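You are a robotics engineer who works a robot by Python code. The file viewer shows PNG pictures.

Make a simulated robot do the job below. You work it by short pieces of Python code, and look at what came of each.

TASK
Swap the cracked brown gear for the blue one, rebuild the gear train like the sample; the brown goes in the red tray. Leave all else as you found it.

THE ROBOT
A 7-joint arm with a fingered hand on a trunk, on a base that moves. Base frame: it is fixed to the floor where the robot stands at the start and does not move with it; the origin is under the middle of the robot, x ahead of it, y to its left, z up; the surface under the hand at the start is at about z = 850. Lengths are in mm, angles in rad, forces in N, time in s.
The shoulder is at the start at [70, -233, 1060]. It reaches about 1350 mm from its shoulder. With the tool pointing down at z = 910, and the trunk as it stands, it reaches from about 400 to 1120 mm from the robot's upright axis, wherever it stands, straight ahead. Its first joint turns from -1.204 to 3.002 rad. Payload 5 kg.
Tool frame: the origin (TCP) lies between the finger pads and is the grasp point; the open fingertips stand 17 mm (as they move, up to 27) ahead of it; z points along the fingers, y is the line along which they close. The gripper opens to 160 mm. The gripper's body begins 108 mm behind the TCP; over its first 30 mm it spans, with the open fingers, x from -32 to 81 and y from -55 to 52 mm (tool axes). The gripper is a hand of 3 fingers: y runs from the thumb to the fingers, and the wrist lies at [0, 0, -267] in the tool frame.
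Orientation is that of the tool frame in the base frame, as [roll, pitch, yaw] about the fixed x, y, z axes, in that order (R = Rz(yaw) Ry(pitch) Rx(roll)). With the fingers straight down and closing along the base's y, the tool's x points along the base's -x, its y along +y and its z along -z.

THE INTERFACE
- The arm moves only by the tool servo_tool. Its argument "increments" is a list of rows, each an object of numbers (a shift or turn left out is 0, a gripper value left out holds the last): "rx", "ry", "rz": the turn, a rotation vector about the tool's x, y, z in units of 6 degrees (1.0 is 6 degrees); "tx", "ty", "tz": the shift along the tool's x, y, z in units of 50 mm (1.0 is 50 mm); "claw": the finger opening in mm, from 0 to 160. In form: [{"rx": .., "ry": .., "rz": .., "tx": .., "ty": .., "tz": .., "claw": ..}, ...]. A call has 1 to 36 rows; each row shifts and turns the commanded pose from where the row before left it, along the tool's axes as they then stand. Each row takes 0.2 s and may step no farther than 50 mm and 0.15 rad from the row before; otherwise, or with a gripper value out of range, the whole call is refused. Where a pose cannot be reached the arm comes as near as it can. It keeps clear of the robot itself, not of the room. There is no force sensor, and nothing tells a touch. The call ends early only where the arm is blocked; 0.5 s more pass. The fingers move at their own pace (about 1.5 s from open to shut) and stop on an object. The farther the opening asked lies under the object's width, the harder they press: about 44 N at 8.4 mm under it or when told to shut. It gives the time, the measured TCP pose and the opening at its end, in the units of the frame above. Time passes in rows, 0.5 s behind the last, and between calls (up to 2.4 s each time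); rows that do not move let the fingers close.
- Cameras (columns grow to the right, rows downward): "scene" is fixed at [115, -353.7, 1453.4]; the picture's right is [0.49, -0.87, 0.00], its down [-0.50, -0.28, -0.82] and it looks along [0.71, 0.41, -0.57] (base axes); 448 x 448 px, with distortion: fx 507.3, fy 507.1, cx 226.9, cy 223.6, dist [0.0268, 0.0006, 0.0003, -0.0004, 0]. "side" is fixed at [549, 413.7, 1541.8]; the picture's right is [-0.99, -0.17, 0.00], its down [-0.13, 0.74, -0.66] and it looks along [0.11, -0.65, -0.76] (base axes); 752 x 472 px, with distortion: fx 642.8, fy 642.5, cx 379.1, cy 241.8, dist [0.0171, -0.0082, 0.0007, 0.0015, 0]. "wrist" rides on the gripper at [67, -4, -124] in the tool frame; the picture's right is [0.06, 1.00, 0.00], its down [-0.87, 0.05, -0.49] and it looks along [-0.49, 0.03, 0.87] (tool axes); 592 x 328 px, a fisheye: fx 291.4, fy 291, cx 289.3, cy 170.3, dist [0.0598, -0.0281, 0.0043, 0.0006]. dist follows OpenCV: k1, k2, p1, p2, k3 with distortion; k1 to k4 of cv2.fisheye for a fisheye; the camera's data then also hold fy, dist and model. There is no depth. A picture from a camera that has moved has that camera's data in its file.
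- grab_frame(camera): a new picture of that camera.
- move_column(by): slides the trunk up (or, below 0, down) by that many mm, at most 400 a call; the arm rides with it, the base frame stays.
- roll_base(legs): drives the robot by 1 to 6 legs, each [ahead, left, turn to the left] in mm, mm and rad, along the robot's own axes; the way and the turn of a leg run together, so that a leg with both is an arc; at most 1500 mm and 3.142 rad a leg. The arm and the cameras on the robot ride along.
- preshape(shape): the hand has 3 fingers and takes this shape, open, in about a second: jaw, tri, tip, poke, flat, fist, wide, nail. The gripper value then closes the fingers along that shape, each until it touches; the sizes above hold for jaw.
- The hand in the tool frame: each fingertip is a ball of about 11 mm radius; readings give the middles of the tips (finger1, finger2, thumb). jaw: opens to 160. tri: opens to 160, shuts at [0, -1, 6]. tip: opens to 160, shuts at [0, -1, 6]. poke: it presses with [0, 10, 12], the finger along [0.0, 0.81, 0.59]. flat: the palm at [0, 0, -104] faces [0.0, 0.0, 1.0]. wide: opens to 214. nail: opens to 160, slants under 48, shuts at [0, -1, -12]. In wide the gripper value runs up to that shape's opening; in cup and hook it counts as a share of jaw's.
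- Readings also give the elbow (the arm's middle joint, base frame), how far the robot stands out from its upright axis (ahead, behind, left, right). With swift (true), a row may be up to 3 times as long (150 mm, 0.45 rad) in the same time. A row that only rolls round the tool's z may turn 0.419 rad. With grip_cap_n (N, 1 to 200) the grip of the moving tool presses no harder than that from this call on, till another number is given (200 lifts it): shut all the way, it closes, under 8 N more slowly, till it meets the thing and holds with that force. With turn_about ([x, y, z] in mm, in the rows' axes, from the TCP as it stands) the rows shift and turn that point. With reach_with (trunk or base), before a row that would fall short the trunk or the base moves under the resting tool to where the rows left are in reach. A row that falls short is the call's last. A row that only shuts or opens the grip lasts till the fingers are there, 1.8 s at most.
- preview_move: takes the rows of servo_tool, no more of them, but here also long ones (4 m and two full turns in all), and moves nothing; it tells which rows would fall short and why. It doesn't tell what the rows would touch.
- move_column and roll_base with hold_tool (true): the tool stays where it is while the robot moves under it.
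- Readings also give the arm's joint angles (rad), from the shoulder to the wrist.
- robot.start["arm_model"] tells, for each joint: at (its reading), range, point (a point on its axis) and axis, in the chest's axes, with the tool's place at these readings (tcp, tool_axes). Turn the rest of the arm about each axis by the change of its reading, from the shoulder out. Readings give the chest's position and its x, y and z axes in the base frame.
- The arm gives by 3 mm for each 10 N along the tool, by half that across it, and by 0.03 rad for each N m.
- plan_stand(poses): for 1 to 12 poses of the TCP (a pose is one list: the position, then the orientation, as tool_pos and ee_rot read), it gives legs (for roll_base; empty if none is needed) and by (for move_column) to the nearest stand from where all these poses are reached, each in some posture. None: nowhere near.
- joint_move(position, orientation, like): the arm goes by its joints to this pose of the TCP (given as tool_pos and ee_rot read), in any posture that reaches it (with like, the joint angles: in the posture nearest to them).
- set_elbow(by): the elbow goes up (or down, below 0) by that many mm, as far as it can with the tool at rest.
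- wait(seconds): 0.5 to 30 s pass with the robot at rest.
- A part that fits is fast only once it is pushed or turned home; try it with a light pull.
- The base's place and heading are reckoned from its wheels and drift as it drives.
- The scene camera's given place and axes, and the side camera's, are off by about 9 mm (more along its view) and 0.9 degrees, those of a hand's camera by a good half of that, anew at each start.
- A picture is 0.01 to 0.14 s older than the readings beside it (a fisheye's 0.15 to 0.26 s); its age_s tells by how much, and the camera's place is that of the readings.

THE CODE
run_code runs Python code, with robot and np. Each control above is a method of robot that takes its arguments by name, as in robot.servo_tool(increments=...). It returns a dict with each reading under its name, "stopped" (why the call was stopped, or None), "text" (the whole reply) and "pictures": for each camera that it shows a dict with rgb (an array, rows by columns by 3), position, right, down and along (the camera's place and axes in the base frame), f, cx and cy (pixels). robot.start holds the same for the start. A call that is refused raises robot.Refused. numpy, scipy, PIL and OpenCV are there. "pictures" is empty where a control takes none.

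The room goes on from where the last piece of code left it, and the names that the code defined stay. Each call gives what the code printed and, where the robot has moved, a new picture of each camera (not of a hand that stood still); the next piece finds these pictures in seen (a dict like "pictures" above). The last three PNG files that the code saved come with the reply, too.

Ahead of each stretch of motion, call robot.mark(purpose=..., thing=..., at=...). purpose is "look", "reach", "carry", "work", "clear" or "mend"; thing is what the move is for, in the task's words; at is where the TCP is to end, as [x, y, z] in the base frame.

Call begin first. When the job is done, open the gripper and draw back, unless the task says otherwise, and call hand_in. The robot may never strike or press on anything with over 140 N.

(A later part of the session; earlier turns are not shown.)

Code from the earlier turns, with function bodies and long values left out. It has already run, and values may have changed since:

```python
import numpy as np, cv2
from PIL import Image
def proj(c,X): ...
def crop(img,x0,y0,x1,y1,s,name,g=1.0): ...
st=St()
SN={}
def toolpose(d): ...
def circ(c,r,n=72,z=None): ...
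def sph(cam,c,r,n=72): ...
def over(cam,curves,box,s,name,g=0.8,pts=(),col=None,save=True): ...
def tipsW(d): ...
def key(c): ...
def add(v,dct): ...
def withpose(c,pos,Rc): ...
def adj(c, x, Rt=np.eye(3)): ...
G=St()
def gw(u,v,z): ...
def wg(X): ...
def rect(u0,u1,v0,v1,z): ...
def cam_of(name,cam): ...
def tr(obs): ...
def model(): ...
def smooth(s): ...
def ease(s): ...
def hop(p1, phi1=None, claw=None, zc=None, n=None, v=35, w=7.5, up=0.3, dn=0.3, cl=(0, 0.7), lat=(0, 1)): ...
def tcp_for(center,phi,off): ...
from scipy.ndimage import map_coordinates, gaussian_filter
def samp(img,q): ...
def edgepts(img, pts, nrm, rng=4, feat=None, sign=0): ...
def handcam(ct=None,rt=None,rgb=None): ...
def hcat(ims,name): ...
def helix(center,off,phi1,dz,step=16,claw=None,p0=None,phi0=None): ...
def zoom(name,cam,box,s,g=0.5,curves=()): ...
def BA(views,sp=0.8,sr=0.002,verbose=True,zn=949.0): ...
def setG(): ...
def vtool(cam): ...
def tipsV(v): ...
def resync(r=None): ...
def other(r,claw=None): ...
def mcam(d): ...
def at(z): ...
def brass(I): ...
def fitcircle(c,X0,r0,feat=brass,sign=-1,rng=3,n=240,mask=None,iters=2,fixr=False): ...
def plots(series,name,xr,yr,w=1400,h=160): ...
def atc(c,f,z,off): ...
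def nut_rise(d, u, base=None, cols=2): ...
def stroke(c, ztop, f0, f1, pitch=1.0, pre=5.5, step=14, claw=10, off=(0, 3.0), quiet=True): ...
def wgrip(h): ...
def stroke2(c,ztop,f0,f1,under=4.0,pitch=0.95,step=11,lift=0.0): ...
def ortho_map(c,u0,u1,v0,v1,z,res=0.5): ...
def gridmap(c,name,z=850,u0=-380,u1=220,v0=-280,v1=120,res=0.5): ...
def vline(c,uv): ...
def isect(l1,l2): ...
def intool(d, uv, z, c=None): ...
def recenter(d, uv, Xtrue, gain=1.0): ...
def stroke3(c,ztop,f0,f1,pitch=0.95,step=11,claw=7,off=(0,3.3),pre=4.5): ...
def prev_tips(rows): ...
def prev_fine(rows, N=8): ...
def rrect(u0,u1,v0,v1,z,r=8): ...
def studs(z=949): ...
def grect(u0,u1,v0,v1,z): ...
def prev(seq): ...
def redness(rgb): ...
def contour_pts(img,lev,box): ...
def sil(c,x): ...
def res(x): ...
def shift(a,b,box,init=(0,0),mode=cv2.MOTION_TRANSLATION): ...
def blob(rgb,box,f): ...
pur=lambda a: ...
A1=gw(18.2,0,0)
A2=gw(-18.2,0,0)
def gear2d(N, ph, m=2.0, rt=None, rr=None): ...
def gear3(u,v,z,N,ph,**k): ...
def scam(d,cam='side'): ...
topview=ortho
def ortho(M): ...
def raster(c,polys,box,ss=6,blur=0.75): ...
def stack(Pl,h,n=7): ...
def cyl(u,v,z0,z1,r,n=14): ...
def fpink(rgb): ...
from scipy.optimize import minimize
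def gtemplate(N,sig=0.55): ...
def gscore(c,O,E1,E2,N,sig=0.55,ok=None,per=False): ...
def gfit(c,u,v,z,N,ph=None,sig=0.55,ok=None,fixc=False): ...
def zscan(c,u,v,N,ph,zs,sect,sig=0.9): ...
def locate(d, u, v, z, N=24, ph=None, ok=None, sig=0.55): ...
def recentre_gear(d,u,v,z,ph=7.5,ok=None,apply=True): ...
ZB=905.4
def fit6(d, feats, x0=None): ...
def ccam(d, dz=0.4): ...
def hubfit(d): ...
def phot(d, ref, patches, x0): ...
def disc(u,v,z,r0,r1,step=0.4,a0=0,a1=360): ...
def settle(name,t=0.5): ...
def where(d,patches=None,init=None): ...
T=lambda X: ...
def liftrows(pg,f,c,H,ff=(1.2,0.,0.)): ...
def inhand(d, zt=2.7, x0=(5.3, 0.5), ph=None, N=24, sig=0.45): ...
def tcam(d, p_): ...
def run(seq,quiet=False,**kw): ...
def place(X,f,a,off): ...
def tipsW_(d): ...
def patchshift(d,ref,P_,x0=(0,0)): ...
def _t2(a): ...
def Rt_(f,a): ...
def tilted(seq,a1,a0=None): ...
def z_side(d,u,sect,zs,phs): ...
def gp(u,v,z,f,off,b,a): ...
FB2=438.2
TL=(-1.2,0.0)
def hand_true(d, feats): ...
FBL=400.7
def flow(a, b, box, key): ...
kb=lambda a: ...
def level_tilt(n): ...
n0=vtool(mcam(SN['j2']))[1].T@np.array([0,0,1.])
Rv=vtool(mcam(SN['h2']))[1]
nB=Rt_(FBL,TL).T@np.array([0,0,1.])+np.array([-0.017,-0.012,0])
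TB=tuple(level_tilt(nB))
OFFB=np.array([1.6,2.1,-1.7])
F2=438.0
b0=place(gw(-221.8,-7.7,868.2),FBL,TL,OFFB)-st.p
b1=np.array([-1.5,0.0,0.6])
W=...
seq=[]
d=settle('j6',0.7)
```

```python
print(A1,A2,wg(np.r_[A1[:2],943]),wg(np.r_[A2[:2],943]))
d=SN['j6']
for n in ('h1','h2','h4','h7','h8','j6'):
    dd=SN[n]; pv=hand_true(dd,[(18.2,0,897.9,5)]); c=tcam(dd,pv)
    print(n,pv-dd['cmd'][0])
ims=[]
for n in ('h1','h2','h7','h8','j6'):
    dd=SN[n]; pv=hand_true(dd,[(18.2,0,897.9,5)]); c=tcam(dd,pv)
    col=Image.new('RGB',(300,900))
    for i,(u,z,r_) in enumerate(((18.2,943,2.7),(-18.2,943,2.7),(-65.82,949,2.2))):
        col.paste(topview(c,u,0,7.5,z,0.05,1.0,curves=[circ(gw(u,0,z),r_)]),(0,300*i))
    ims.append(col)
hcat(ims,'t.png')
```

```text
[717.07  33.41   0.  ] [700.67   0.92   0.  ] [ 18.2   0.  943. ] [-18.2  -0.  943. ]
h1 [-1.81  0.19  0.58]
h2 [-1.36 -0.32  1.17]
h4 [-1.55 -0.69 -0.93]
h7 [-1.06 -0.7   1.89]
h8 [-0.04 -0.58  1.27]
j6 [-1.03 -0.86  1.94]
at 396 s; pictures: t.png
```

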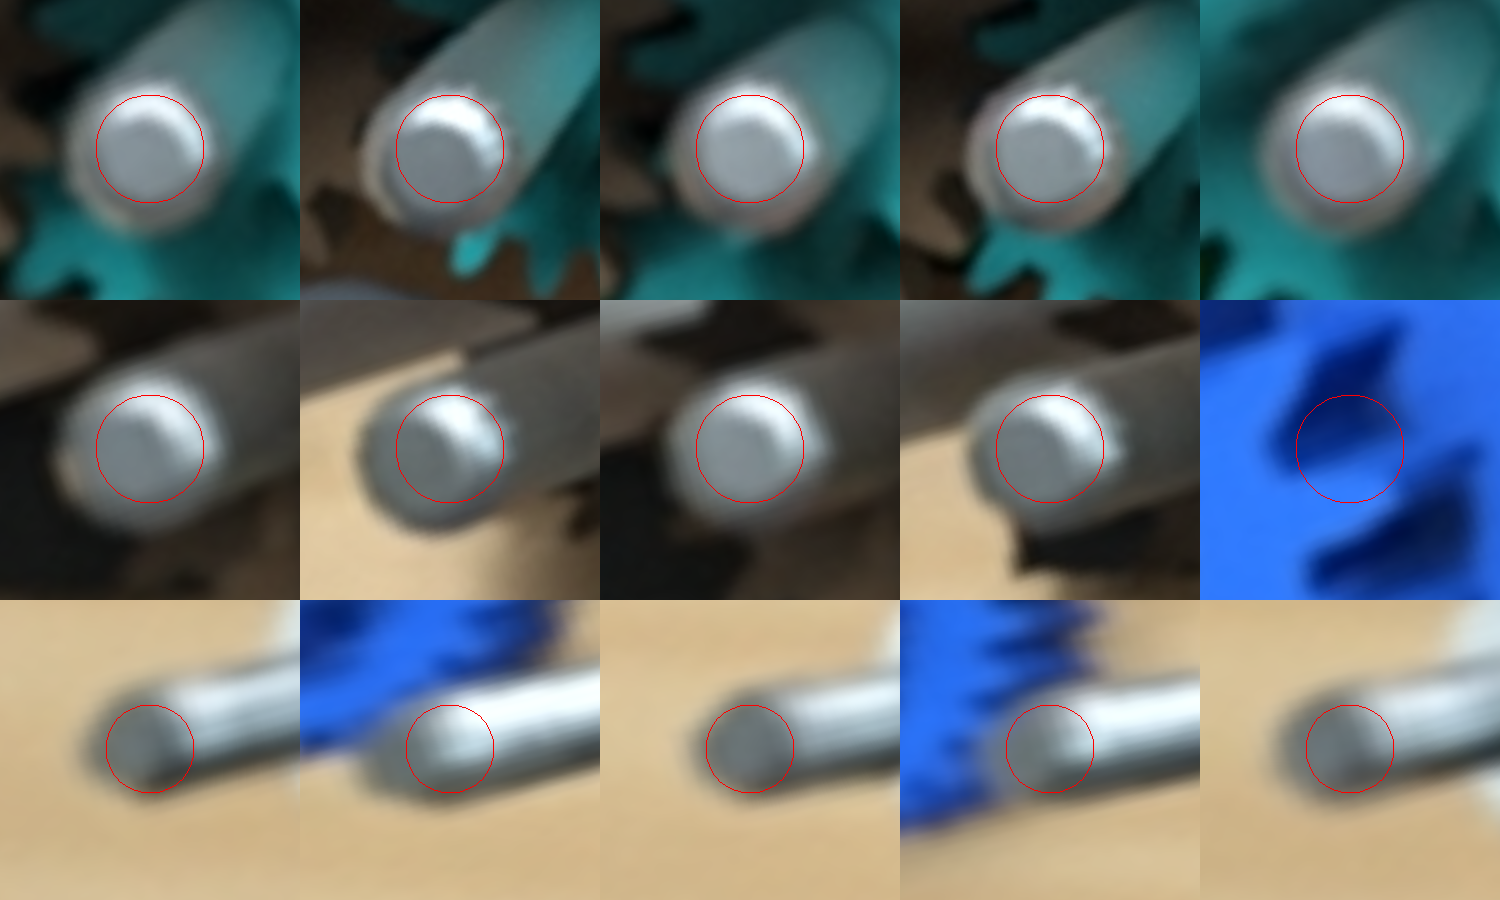

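```python
d=SN['j6']; pv=hand_true(d,[(18.2,0,897.9,5)]); c=tcam(d,pv); print(pv,locate(d,18.2,0,897.9,24,5)[:2],locate(d,18.2,0,906.1,12)[:2])
for z in (954.3,955.3,956.3,957.3):
    a=gfit(c,-18.2,0,z,24,8.5,0.45); b=gfit(c,-18.2,0,z+8.2,12,None,0.45); print(z,a,b)
print(inhand(d,-0.6,(0.9,2.1),6.0))
def bore(c,u,v,z,r_=4.35,box=1.5):
    # centre of the dark bore by radial edge strength
    I_=gaussian_filter(c['rgb'].astype(float).sum(2),0.4); an=np.radians(np.arange(0,360,6))
    def sc_(x):
        e=np.outer(np.cos(an),G.u)+np.outer(np.sin(an),G.v); o_=gw(x[0],x[1],z); w=0.45*(1 if c['rgb'].shape[1]==592 else 2.2)
        q1=proj(c,o_+e*(r_+w)); q0=proj(c,o_+e*(r_-w))
        g=map_coordinates(I_,[q1[:,1],q1[:,0]],order=3)-map_coordinates(I_,[q0[:,1],q0[:,0]],order=3)
        return -np.mean(np.sign(g)*np.sqrt(np.abs(g)))
    x0=min((sc_([u+a,v+b]),u+a,v+b) for a in np.arange(-box,box+.1,.5) for b in np.arange(-box,box+.1,.5))[1:]
    o_=minimize(sc_,x0,method='Nelder-Mead',options=dict(initial_simplex=np.array(x0)+np.array([[0,0],[.3,0],[0,.3]]),xatol=.005)); return np.round(o_.x,2),round(-o_.fun,1)
sc=scam(d)
for z in (962.5,963.5,964.5,965.5): print(z,'wrist',bore(c,-18.2,0,z,box=2.5),'side',bore(sc,-18.2,0,z,box=3))
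s0=scam(SN['i3'])
hcat([topview(s0,-18.2,0,10,943,0.04,1.0,curves=[circ(gw(-18.2,0,943),2.7)]),topview(s0,18.2,0,10,943,0.04,1.0,curves=[circ(gw(18.2,0,943),2.7)]),topview(sc,-18.2,0,10,964.5,0.04,1.0,curves=[circ(gw(-18.2,0,964.5),4.35)]),topview(c,-18.2,0,10,964.5,0.04,1.0,curves=[circ(gw(-18.2,0,964.5),4.35)])],'t.png')
```

```text
[699.01  -1.27 954.64] (array([18.38, -0.51,  4.4 ]), np.float64(0.673)) (array([18.04, -0.54, 26.69]), np.float64(0.373))
954.3 (array([-19.92,  -1.45,   8.63]), np.float64(0.57)) (array([-20.76,  -1.87,  16.35]), np.float64(0.785))
955.3 (array([-19.31,  -1.2 ,   8.64]), np.float64(0.556)) (array([-20.18,  -1.62,  16.38]), np.float64(0.771))
956.3 (array([-18.68,  -0.94,   8.65]), np.float64(0.537)) (array([-19.61,  -1.37,  16.36]), np.float64(0.753))
957.3 (array([-18.05,  -0.67,   8.67]), np.float64(0.516)) (array([-19.06,  -1.14,  16.38]), np.float64(0.731))
(array([-0.74,  2.27,  2.54,  6.09]), np.float64(0.571))
962.5 wrist (array([-20.88,  -2.14]), np.float64(11.4)) side (array([-19.53,  -1.86]), np.float64(11.2))
963.5 wrist (array([-20.31,  -1.92]), np.float64(11.3)) side (array([-19. ,  -1.3]), np.float64(11.2))
964.5 wrist (array([-19.75,  -1.7 ]), np.float64(11.1)) side (array([-18.47,  -0.75]), np.float64(11.2))
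965.5 wrist (array([-19.19,  -1.47]), np.float64(10.9)) side (array([-17.95,  -0.19]), np.float64(11.2))
at 396 s; pictures: t.png
```

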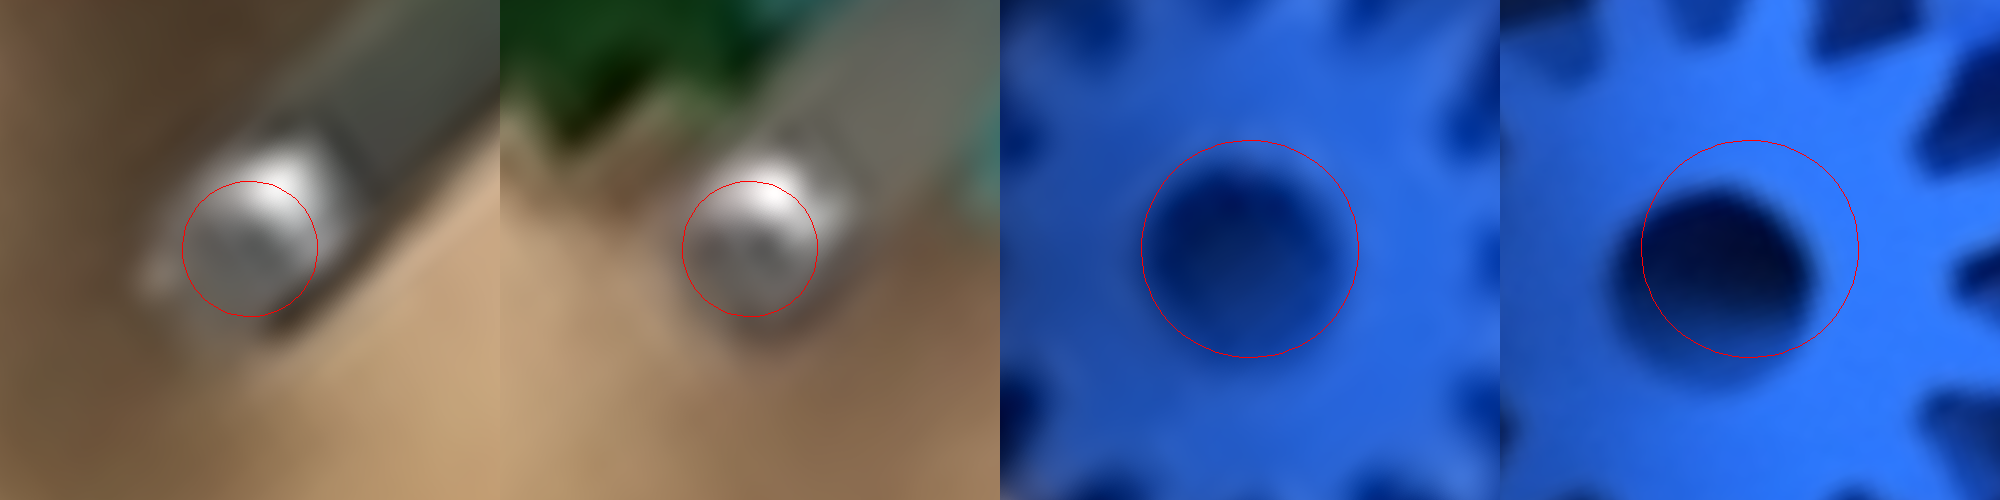

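```python
d=SN['i1']; pv=hand_true(d,[(18.2,0,897.9,5)]); c=tcam(d,pv); sc=scam(d); print('i1',pv)
for z in (952,953,954,955,956):
    print(z,'wrist',bore(c,-18.2,0,z,4.1,box=2.5),'side',bore(sc,-18.2,0,z,4.1,box=3),gfit(c,-18.2,0,z,12,None,0.45),gfit(c,-18.2,0,z-8.2,24,11,0.45))
def tfit(d,zt,x0,N,ph=None):
    hc=handcam(rgb=d['wrist']['rgb'])
    def sc_(x):
        a=np.radians(x[2]); return gscore(hc,np.array([x[0],x[1],zt]),np.array([np.cos(a),np.sin(a),0]),np.array([-np.sin(a),np.cos(a),0]),N,0.45)
    if ph is None: ph=max((sc_([x0[0],x0[1],p_]),p_) for p_ in np.arange(0,360/N,360/N/10))[1]
    x0=np.array([x0[0],x0[1],ph],float)
    o_=minimize(lambda x:-sc_(x),x0,method='Nelder-Mead',options=dict(initial_simplex=np.vstack([x0,x0+np.diag([.5,.5,1.5])]),xatol=0.01,fatol=1e-5))
    return np.round(o_.x,2),round(float(-o_.fun),2)
for n in ('j1','j2','j3','j4','j5','j6'):
    print(n,tfit(SN[n],-2.2,(1.5,2.1 if n!='j1' else -0.6),24),tfit(SN[n],-10.4,(1.,2.1 if n!='j1' else -0.6),12))
hcat([topview(sc,-18.2,0,10,954,0.04,0.6,curves=[circ(gw(-18.2,0,954),4.1)]),topview(c,-18.2,0,10,954,0.04,0.6,curves=[circ(gw(-18.2,0,954),4.1)]),topview(c,18.2,0,10,943,0.04,0.8,curves=[circ(gw(18.2,0,943),2.7)])],'t.png')
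```

```text
i1 [698.8   -3.03 948.12]
952 wrist (array([-18.31,  -0.44]), np.float64(10.5)) side (array([-17.66,  -0.08]), np.float64(10.3)) (array([-18.38,  -0.35,   4.77]), np.float64(0.876)) (array([-17.59,  -0.24,  12.1 ]), np.float64(0.449))
953 wrist (array([-17.81,  -0.29]), np.float64(10.5)) side (array([-17.14,   0.46]), np.float64(10.3)) (array([-17.88,  -0.18,   4.8 ]), np.float64(0.871)) (array([-16.98,  -0.13,  12.1 ]), np.float64(0.445))
954 wrist (array([-17.32,  -0.14]), np.float64(10.4)) side (array([-16.62,   1.01]), np.float64(10.3)) (array([-17.38,  -0.02,   4.79]), np.float64(0.859)) (array([-16.39,  -0.03,  12.09]), np.float64(0.439))
955 wrist (array([-16.83,   0.02]), np.float64(10.4)) side (array([-16.1 ,   1.55]), np.float64(10.3)) (array([-16.86,   0.16,   4.84]), np.float64(0.84)) (array([-15.85,   0.07,  12.05]), np.float64(0.43))
956 wrist (array([-16.33,   0.17]), np.float64(10.3)) side (array([-15.59,   2.09]), np.float64(10.3)) (array([-16.33,   0.33,   4.85]), np.float64(0.814)) (array([-15.33,   0.17,  12.03]), np.float64(0.418))
j1 (array([ 1.36, -0.65,  8.3 ]), 0.67) (array([ 0.96, -0.4 ,  0.62]), 0.53)
j2 (array([1.58, 2.24, 5.95]), 0.59) (array([ 1.24,  2.61, 28.2 ]), 0.46)
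j3 (array([1.81, 2.19, 6.01]), 0.58) (array([ 1.27,  2.64, -1.71]), 0.45)
j4 (array([2.19, 1.97, 6.04]), 0.56) (array([ 1.42,  2.4 , -1.57]), 0.45)
j5 (array([2.2 , 1.97, 6.05]), 0.56) (array([ 1.38,  2.39, -1.54]), 0.45)
j6 (array([2.27, 1.94, 6.  ]), 0.51) (array([ 0.92,  2.24, 28.11]), 0.71)
at 396 s; pictures: t.png
```

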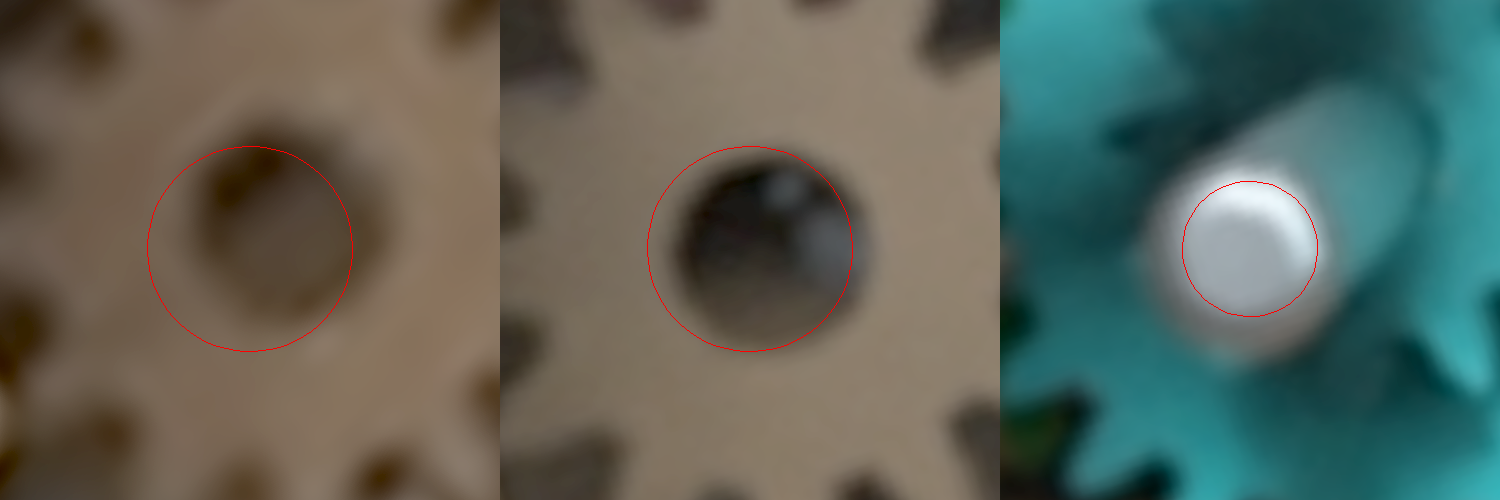

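```python
def align(n,ua,z,rb=4.1,ax_w=(-0.5,-0.25),ax_s=(0.2,-0.45),feat=(18.2,0,897.9,5)):
    d=SN[n]; pv=hand_true(d,[feat]); c=tcam(d,pv); sc=scam(d)
    a=bore(c,ua,0,z,rb,box=2.5)[0]-[ua,0]-ax_w; b=bore(sc,ua,0,z,rb,box=3)[0]-[ua,0]-ax_s
    print(n,'hand',pv,pv-d['cmd'][0],'z',z,'wrist',np.round(a,2),'side',np.round(b,2)); return a,b,c
p0=st.p.copy(); dv=0.9*G.u+0.8*G.v
r=run([(p0+dv*0.7+[0,0,-1.5],F2,25),(p0+dv+[0,0,-3.3],F2,25)])
d=settle('j7',0.6)
for z in (959.3,960.3,961.3): a,b,c=align('j7',-18.2,z)
hcat([topview(c,18.2,0,10,943,0.04,0.8,curves=[circ(gw(18.2,0,943),2.7)]),topview(c,-18.2,0,10,960.3,0.04,1.0,curves=[circ(gw(-18.2,0,960.3),4.1)]),topview(scam(d),-18.2,0,10,960.3,0.04,1.0,curves=[circ(gw(-18.2,0,960.3),4.1)])],'t.png')
print(tfit(d,-2.2,(2.2,2),24),tfit(d,-10.4,(1.,2.1),12))
```

```text
t 396.4 stop None pos [699.2, -1.2, 949.5] d [-0.54 -2.    0.1 ] rot err(deg) [ 0.05 -0.34 -0.14] w 39.3
   tips [[15.1, 31.7, -10.6], [-15.6, 29.3, -12.0], [-0.9, -32.6, -13.1]] q [2.356, 0.281, -2.11, 1.861, -1.103, 0.623, -2.983]
t 397.0 stop None pos [699.1, -1.2, 949.7] d [-0.64 -2.    0.3 ] rot err(deg) [ 0.05 -0.34 -0.14] w 39.3
   tips [[15.1, 31.7, -10.6], [-15.6, 29.3, -12.0], [-0.9, -32.6, -13.1]] q [2.356, 0.281, -2.11, 1.861, -1.103, 0.623, -2.983]
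j7 hand [699.32   0.12 950.27] [-0.42 -0.67  0.87] z 959.3 wrist [-0.09 -1.23] side [-0.07 -0.56]
j7 hand [699.32   0.12 950.27] [-0.42 -0.67  0.87] z 960.3 wrist [ 0.48 -1.01] side [ 0.45 -0.02]
j7 hand [699.32   0.12 950.27] [-0.42 -0.67  0.87] z 961.3 wrist [ 1.04 -0.79] side [0.97 0.53]
(array([2.2 , 1.93, 6.02]), 0.51) (array([ 0.94,  2.22, 28.11]), 0.71)
at 397 s; pictures: scene, wrist, side, t.png
```

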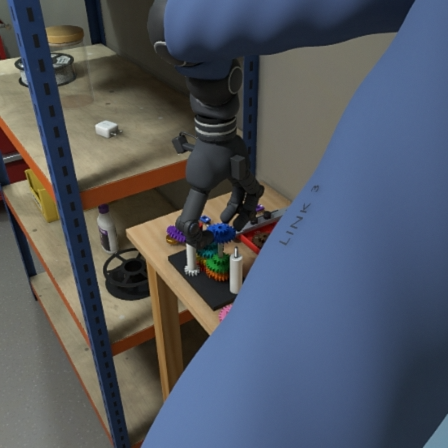

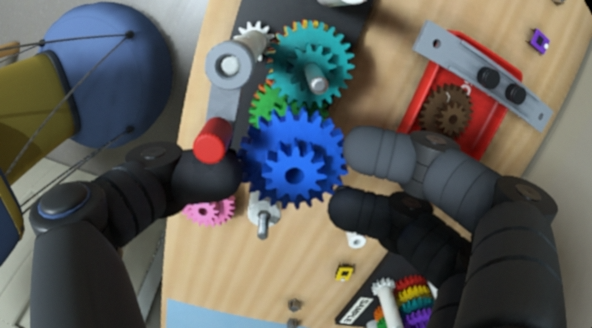

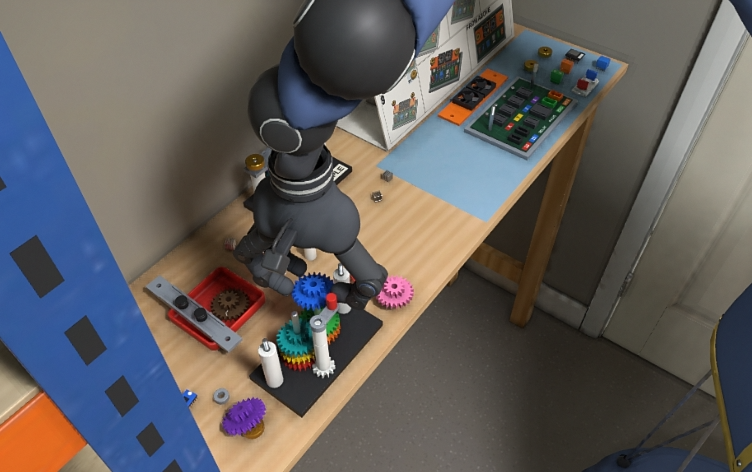

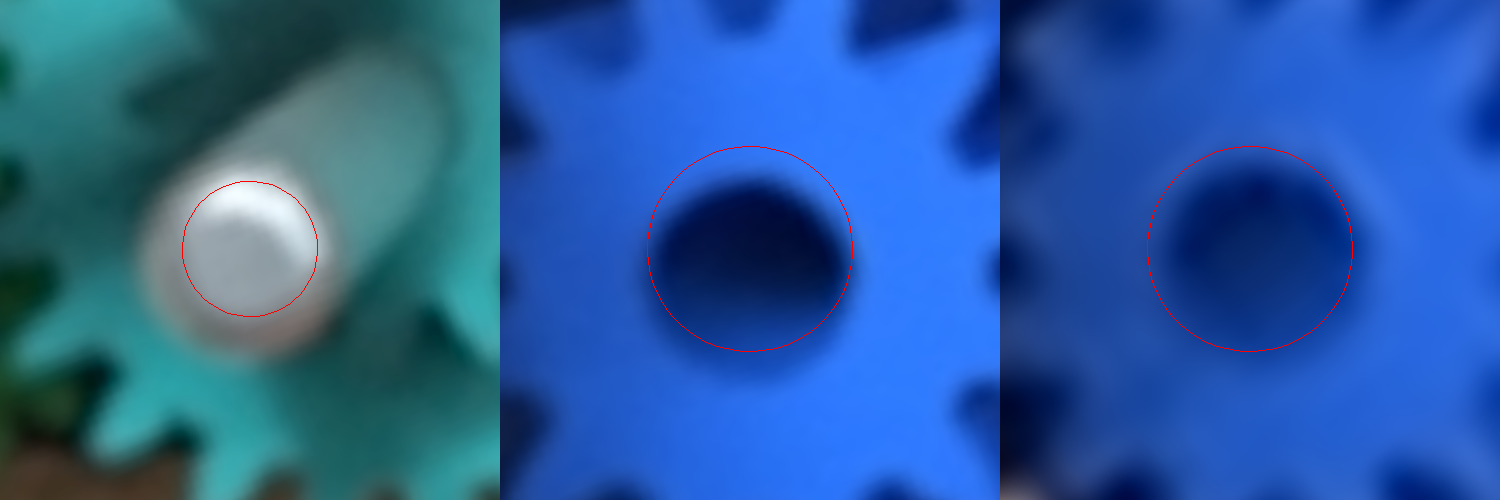

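```python
p0=st.p.copy(); dv=0.3*G.v-0.1*G.u
r=run([(p0+dv+[0,0,-z],F2,25) for z in (1.5,3,4.5,6.5,9,12)])
d=settle('j8',0.6)
print(tfit(d,-2.2,(2.2,2),24,6),tfit(d,-10.4,(1.,2.1),12,28))
for z in (947.3,948.3): a,b,c=align('j8',-18.2,z)
crop(d['wrist']['rgb'],150,10,450,260,5,'w.png',0.6)
```

```text
t 398.5 stop None pos [697.6, -1.6, 937.6] d [-1.84 -2.4   0.2 ] rot err(deg) [ 0.05 -0.34 -0.14] w 39.3
   tips [[15.1, 31.7, -10.6], [-15.6, 29.3, -12.0], [-0.9, -32.6, -13.1]] q [2.342, 0.281, -2.11, 1.871, -1.096, 0.604, -2.971]
t 399.1 stop None pos [697.5, -1.6, 937.7] d [-1.94 -2.4   0.3 ] rot err(deg) [ 0.05 -0.34 -0.14] w 39.1
   tips [[15.1, 31.7, -10.6], [-15.6, 29.3, -12.0], [-0.9, -32.6, -13.1]] q [2.342, 0.281, -2.11, 1.871, -1.096, 0.604, -2.971]
(array([2.1 , 1.99, 6.12]), 0.54) (array([ 1.03,  2.24, 28.35]), 0.74)
j8 hand [698.19   0.46 938.74] [-1.25 -0.34  1.34] z 947.3 wrist [-0.62 -0.24] side [-0.15  0.63]
j8 hand [698.19   0.46 938.74] [-1.25 -0.34  1.34] z 948.3 wrist [-0.05 -0.02] side [0.37 1.16]
at 399 s; pictures: scene, wrist, side, w.png
```

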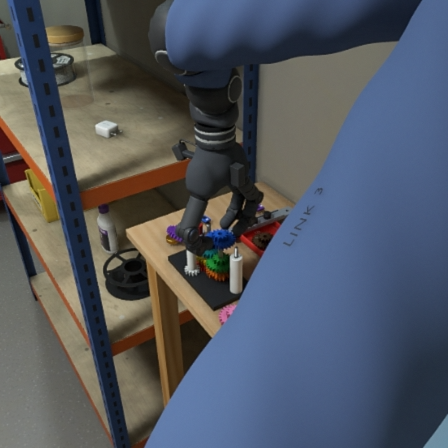

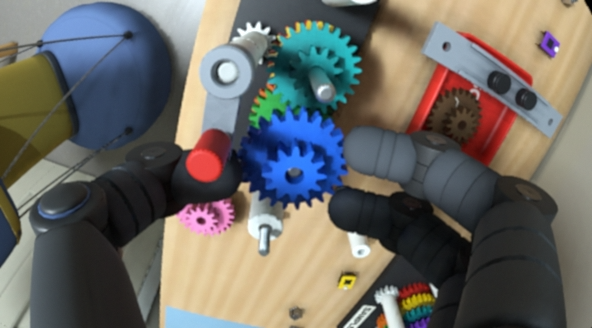

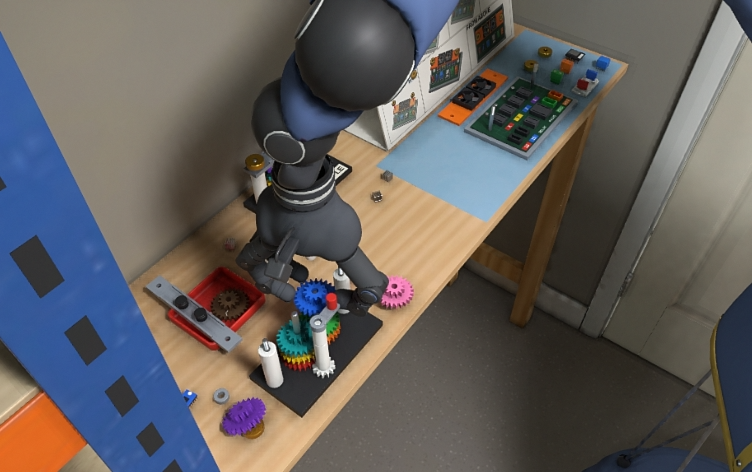

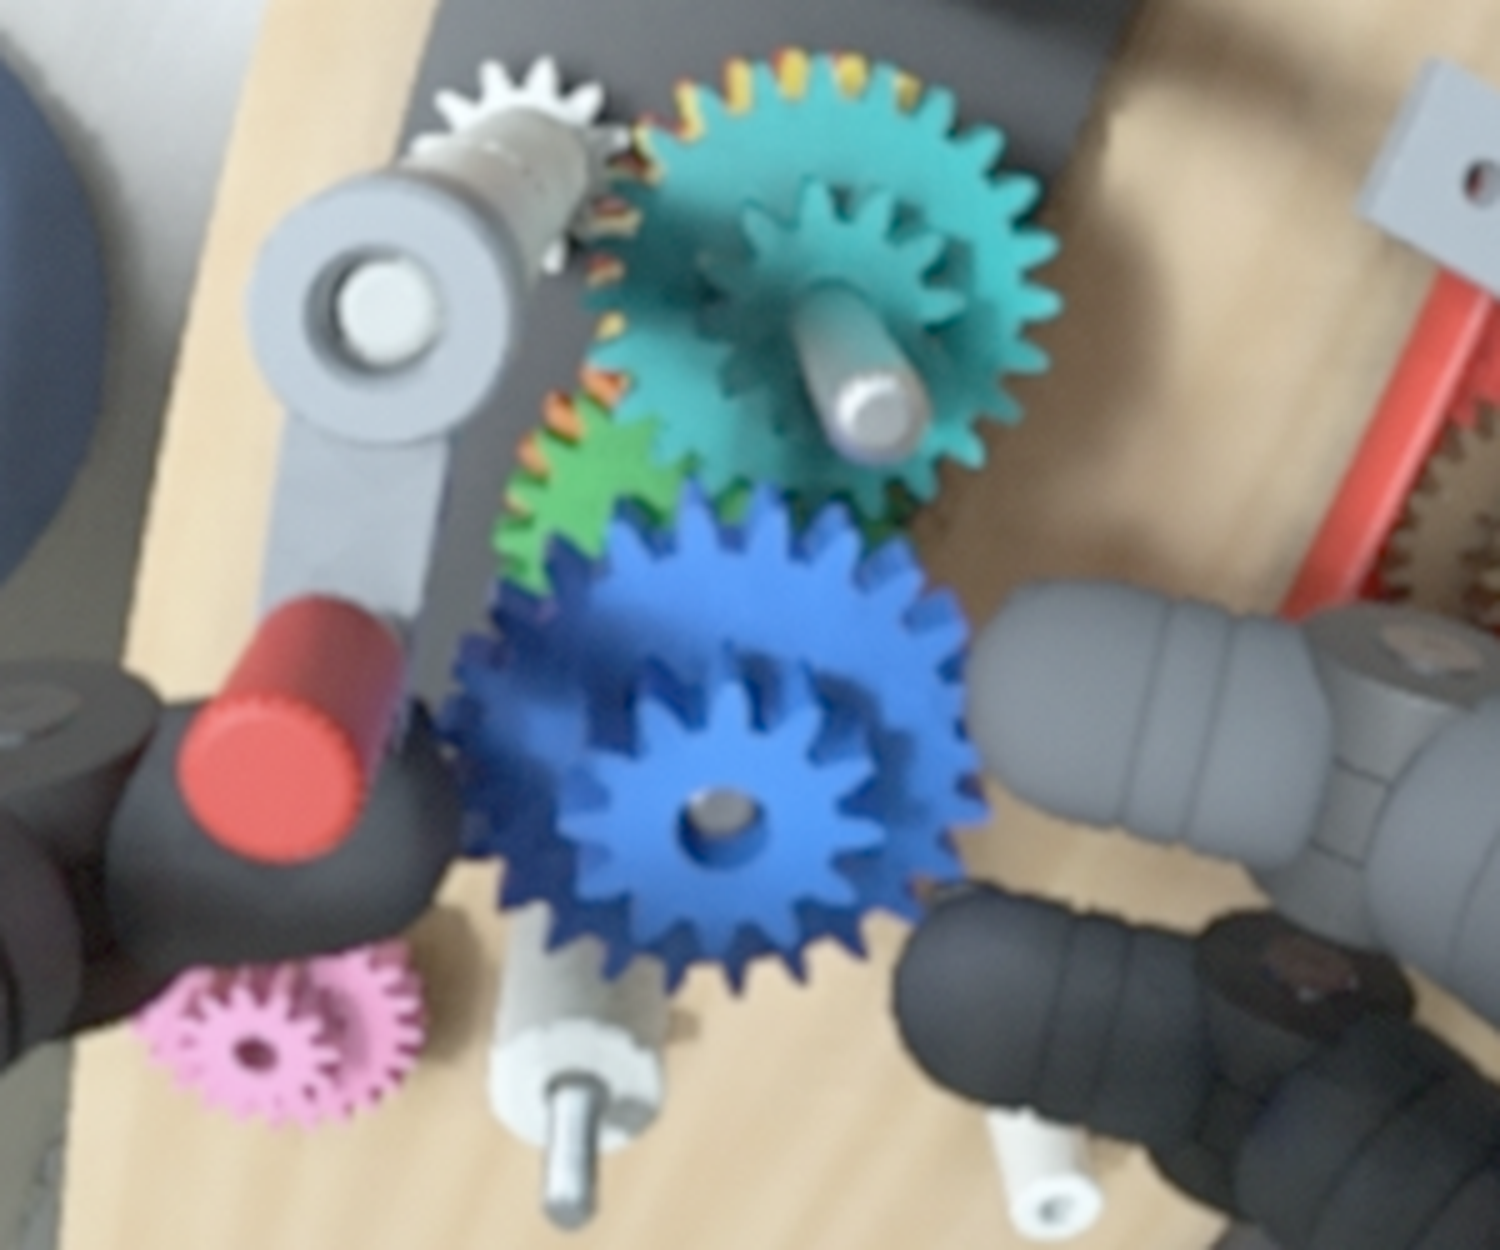

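```python
p0=st.p.copy()
r=run([(p0+np.array([0.2,0.1,0])*min(1,z/10)+[0,0,-z],F2,25) for z in (4,10,16,21,24.5,27,29)])
d=settle('j9',0.6)
print(tfit(d,-2.2,(2.2,2),24,6),tfit(d,-10.4,(1.,2.1),12,28),hand_true(d,[(18.2,0,897.9,5)])-st.p,locate(d,18.2,0,897.9,24,5)[:2])
crop(d['wrist']['rgb'],150,10,450,260,5,'w.png',0.6)
```

```text
t 400.8 stop None pos [697.7, -1.4, 909.2] d [-1.94 -2.3   0.8 ] rot err(deg) [ 0.05 -0.34 -0.14] w 39.3
   tips [[14.9, 31.5, -10.5], [-15.6, 29.3, -12.0], [-0.9, -32.6, -13.1]] q [2.307, 0.281, -2.117, 1.885, -1.079, 0.559, -2.955]
t 401.4 stop None pos [697.5, -1.3, 909.3] d [-2.14 -2.2   0.9 ] rot err(deg) [ 0.05 -0.34 -0.14] w 39.3
   tips [[14.9, 31.5, -10.5], [-15.6, 29.3, -12.0], [-0.9, -32.6, -13.1]] q [2.307, 0.281, -2.117, 1.887, -1.079, 0.559, -2.955]
(array([1.83, 1.78, 5.93]), 0.37) (array([ 0.93,  2.19, 28.63]), 0.37) [-1.16 -0.6   0.27] (array([18.98,  1.41,  4.28]), np.float64(0.478))
at 401 s; pictures: scene, wrist, side, w.png
```

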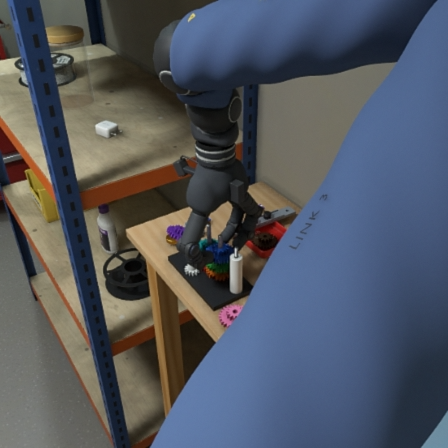

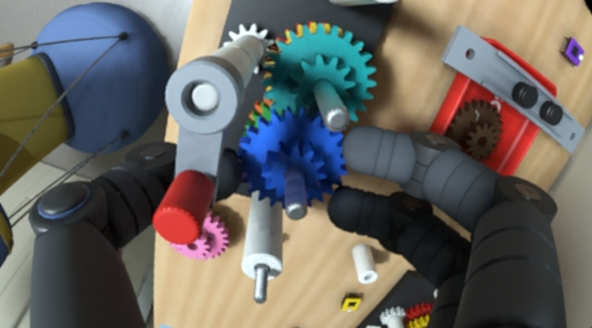

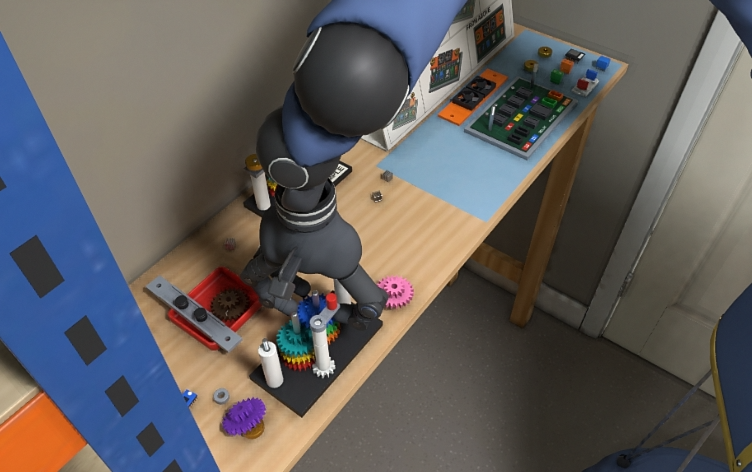

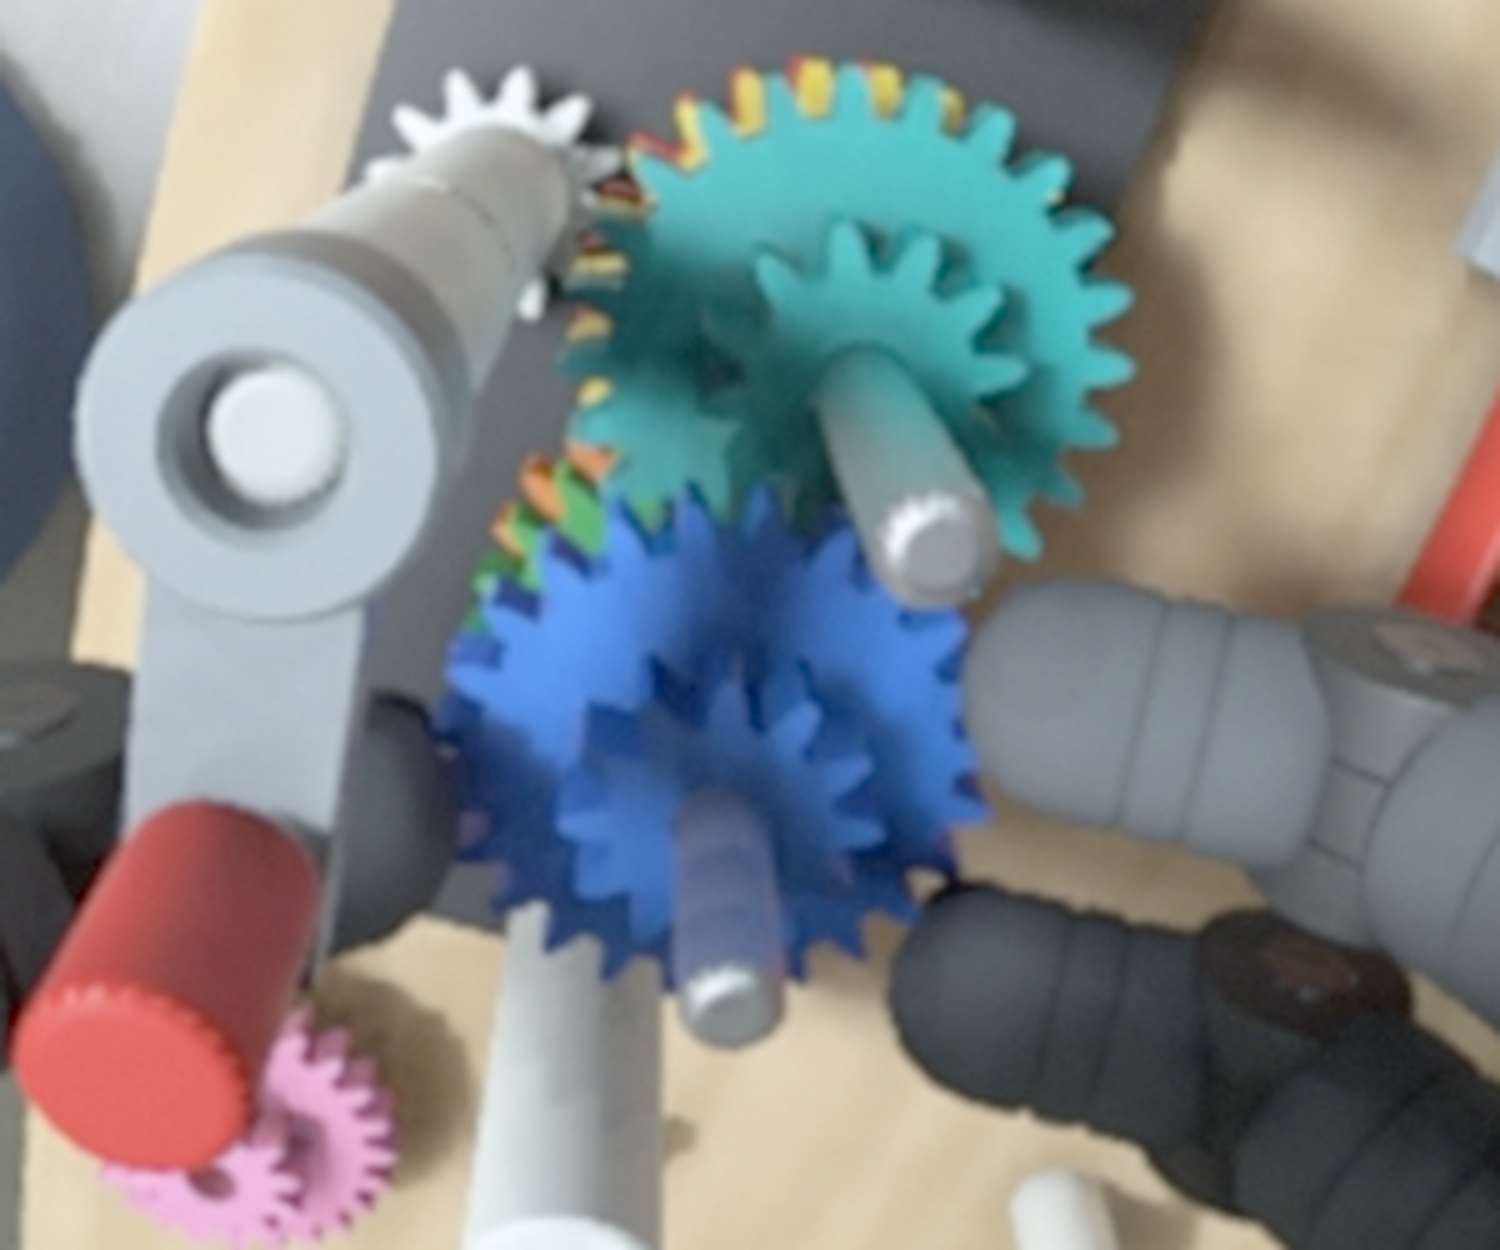

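```python
p0=st.p.copy()
r=run([(p0+[0,0,-z],F2,25) for z in (2.5,4.5,5.5)],quiet=True)
p0=st.p.copy()
robot.mark(purpose='clear',thing='blue gear (seated on its axle)',at=list(map(float,p0+[0,0,75])))
r=run([(p0,F2,47)],grip_cap_n=200)
d=settle('k0',0.5)
print(locate(d,-18.2,0,ZB,24,9)[:3],locate(d,-18.2,0,ZB+8.2,12,16)[:3],locate(d,18.2,0,897.9,24,5)[:2])
hcat([zoom(n,'wrist',(200,40,400,240),5,0.6) for n in ('h2','k0')],'w.png')
hcat([zoom(n,'side',(270,285,350,375),10,0.6) for n in ('h2','k0')],'s.png')
```

```text
t 403.2 stop None pos [699.7, -0.3, 904.4] d [ 0.06 -1.2   1.5 ] rot err(deg) [ 0.05 -0.34 -0.14] w 48.5
   tips [[14.5, 35.2, -10.6], [-14.7, 33.8, -12.3], [-0.5, -34.6, -14.2]] q [2.3, 0.281, -2.121, 1.887, -1.077, 0.552, -2.955]
t 403.7 stop None pos [699.7, -0.3, 904.4] d [ 0.06 -1.2   1.5 ] rot err(deg) [ 0.05 -0.34 -0.14] w 48.8
   tips [[14.5, 35.2, -10.6], [-14.7, 33.8, -12.3], [-0.5, -34.6, -14.2]] q [2.3, 0.281, -2.121, 1.887, -1.077, 0.552, -2.955]
(array([-18.02,   1.45,   8.11]), np.float64(0.543), array([ 1.25,  1.39, -1.11])) (array([-18.15,   1.13,  15.22]), np.float64(0.32), array([ 0.91,  1.77, -9.3 ])) (array([18.09,  1.7 ,  4.18]), np.float64(0.471))
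at 404 s; pictures: scene, wrist, side, w.png, s.png
```

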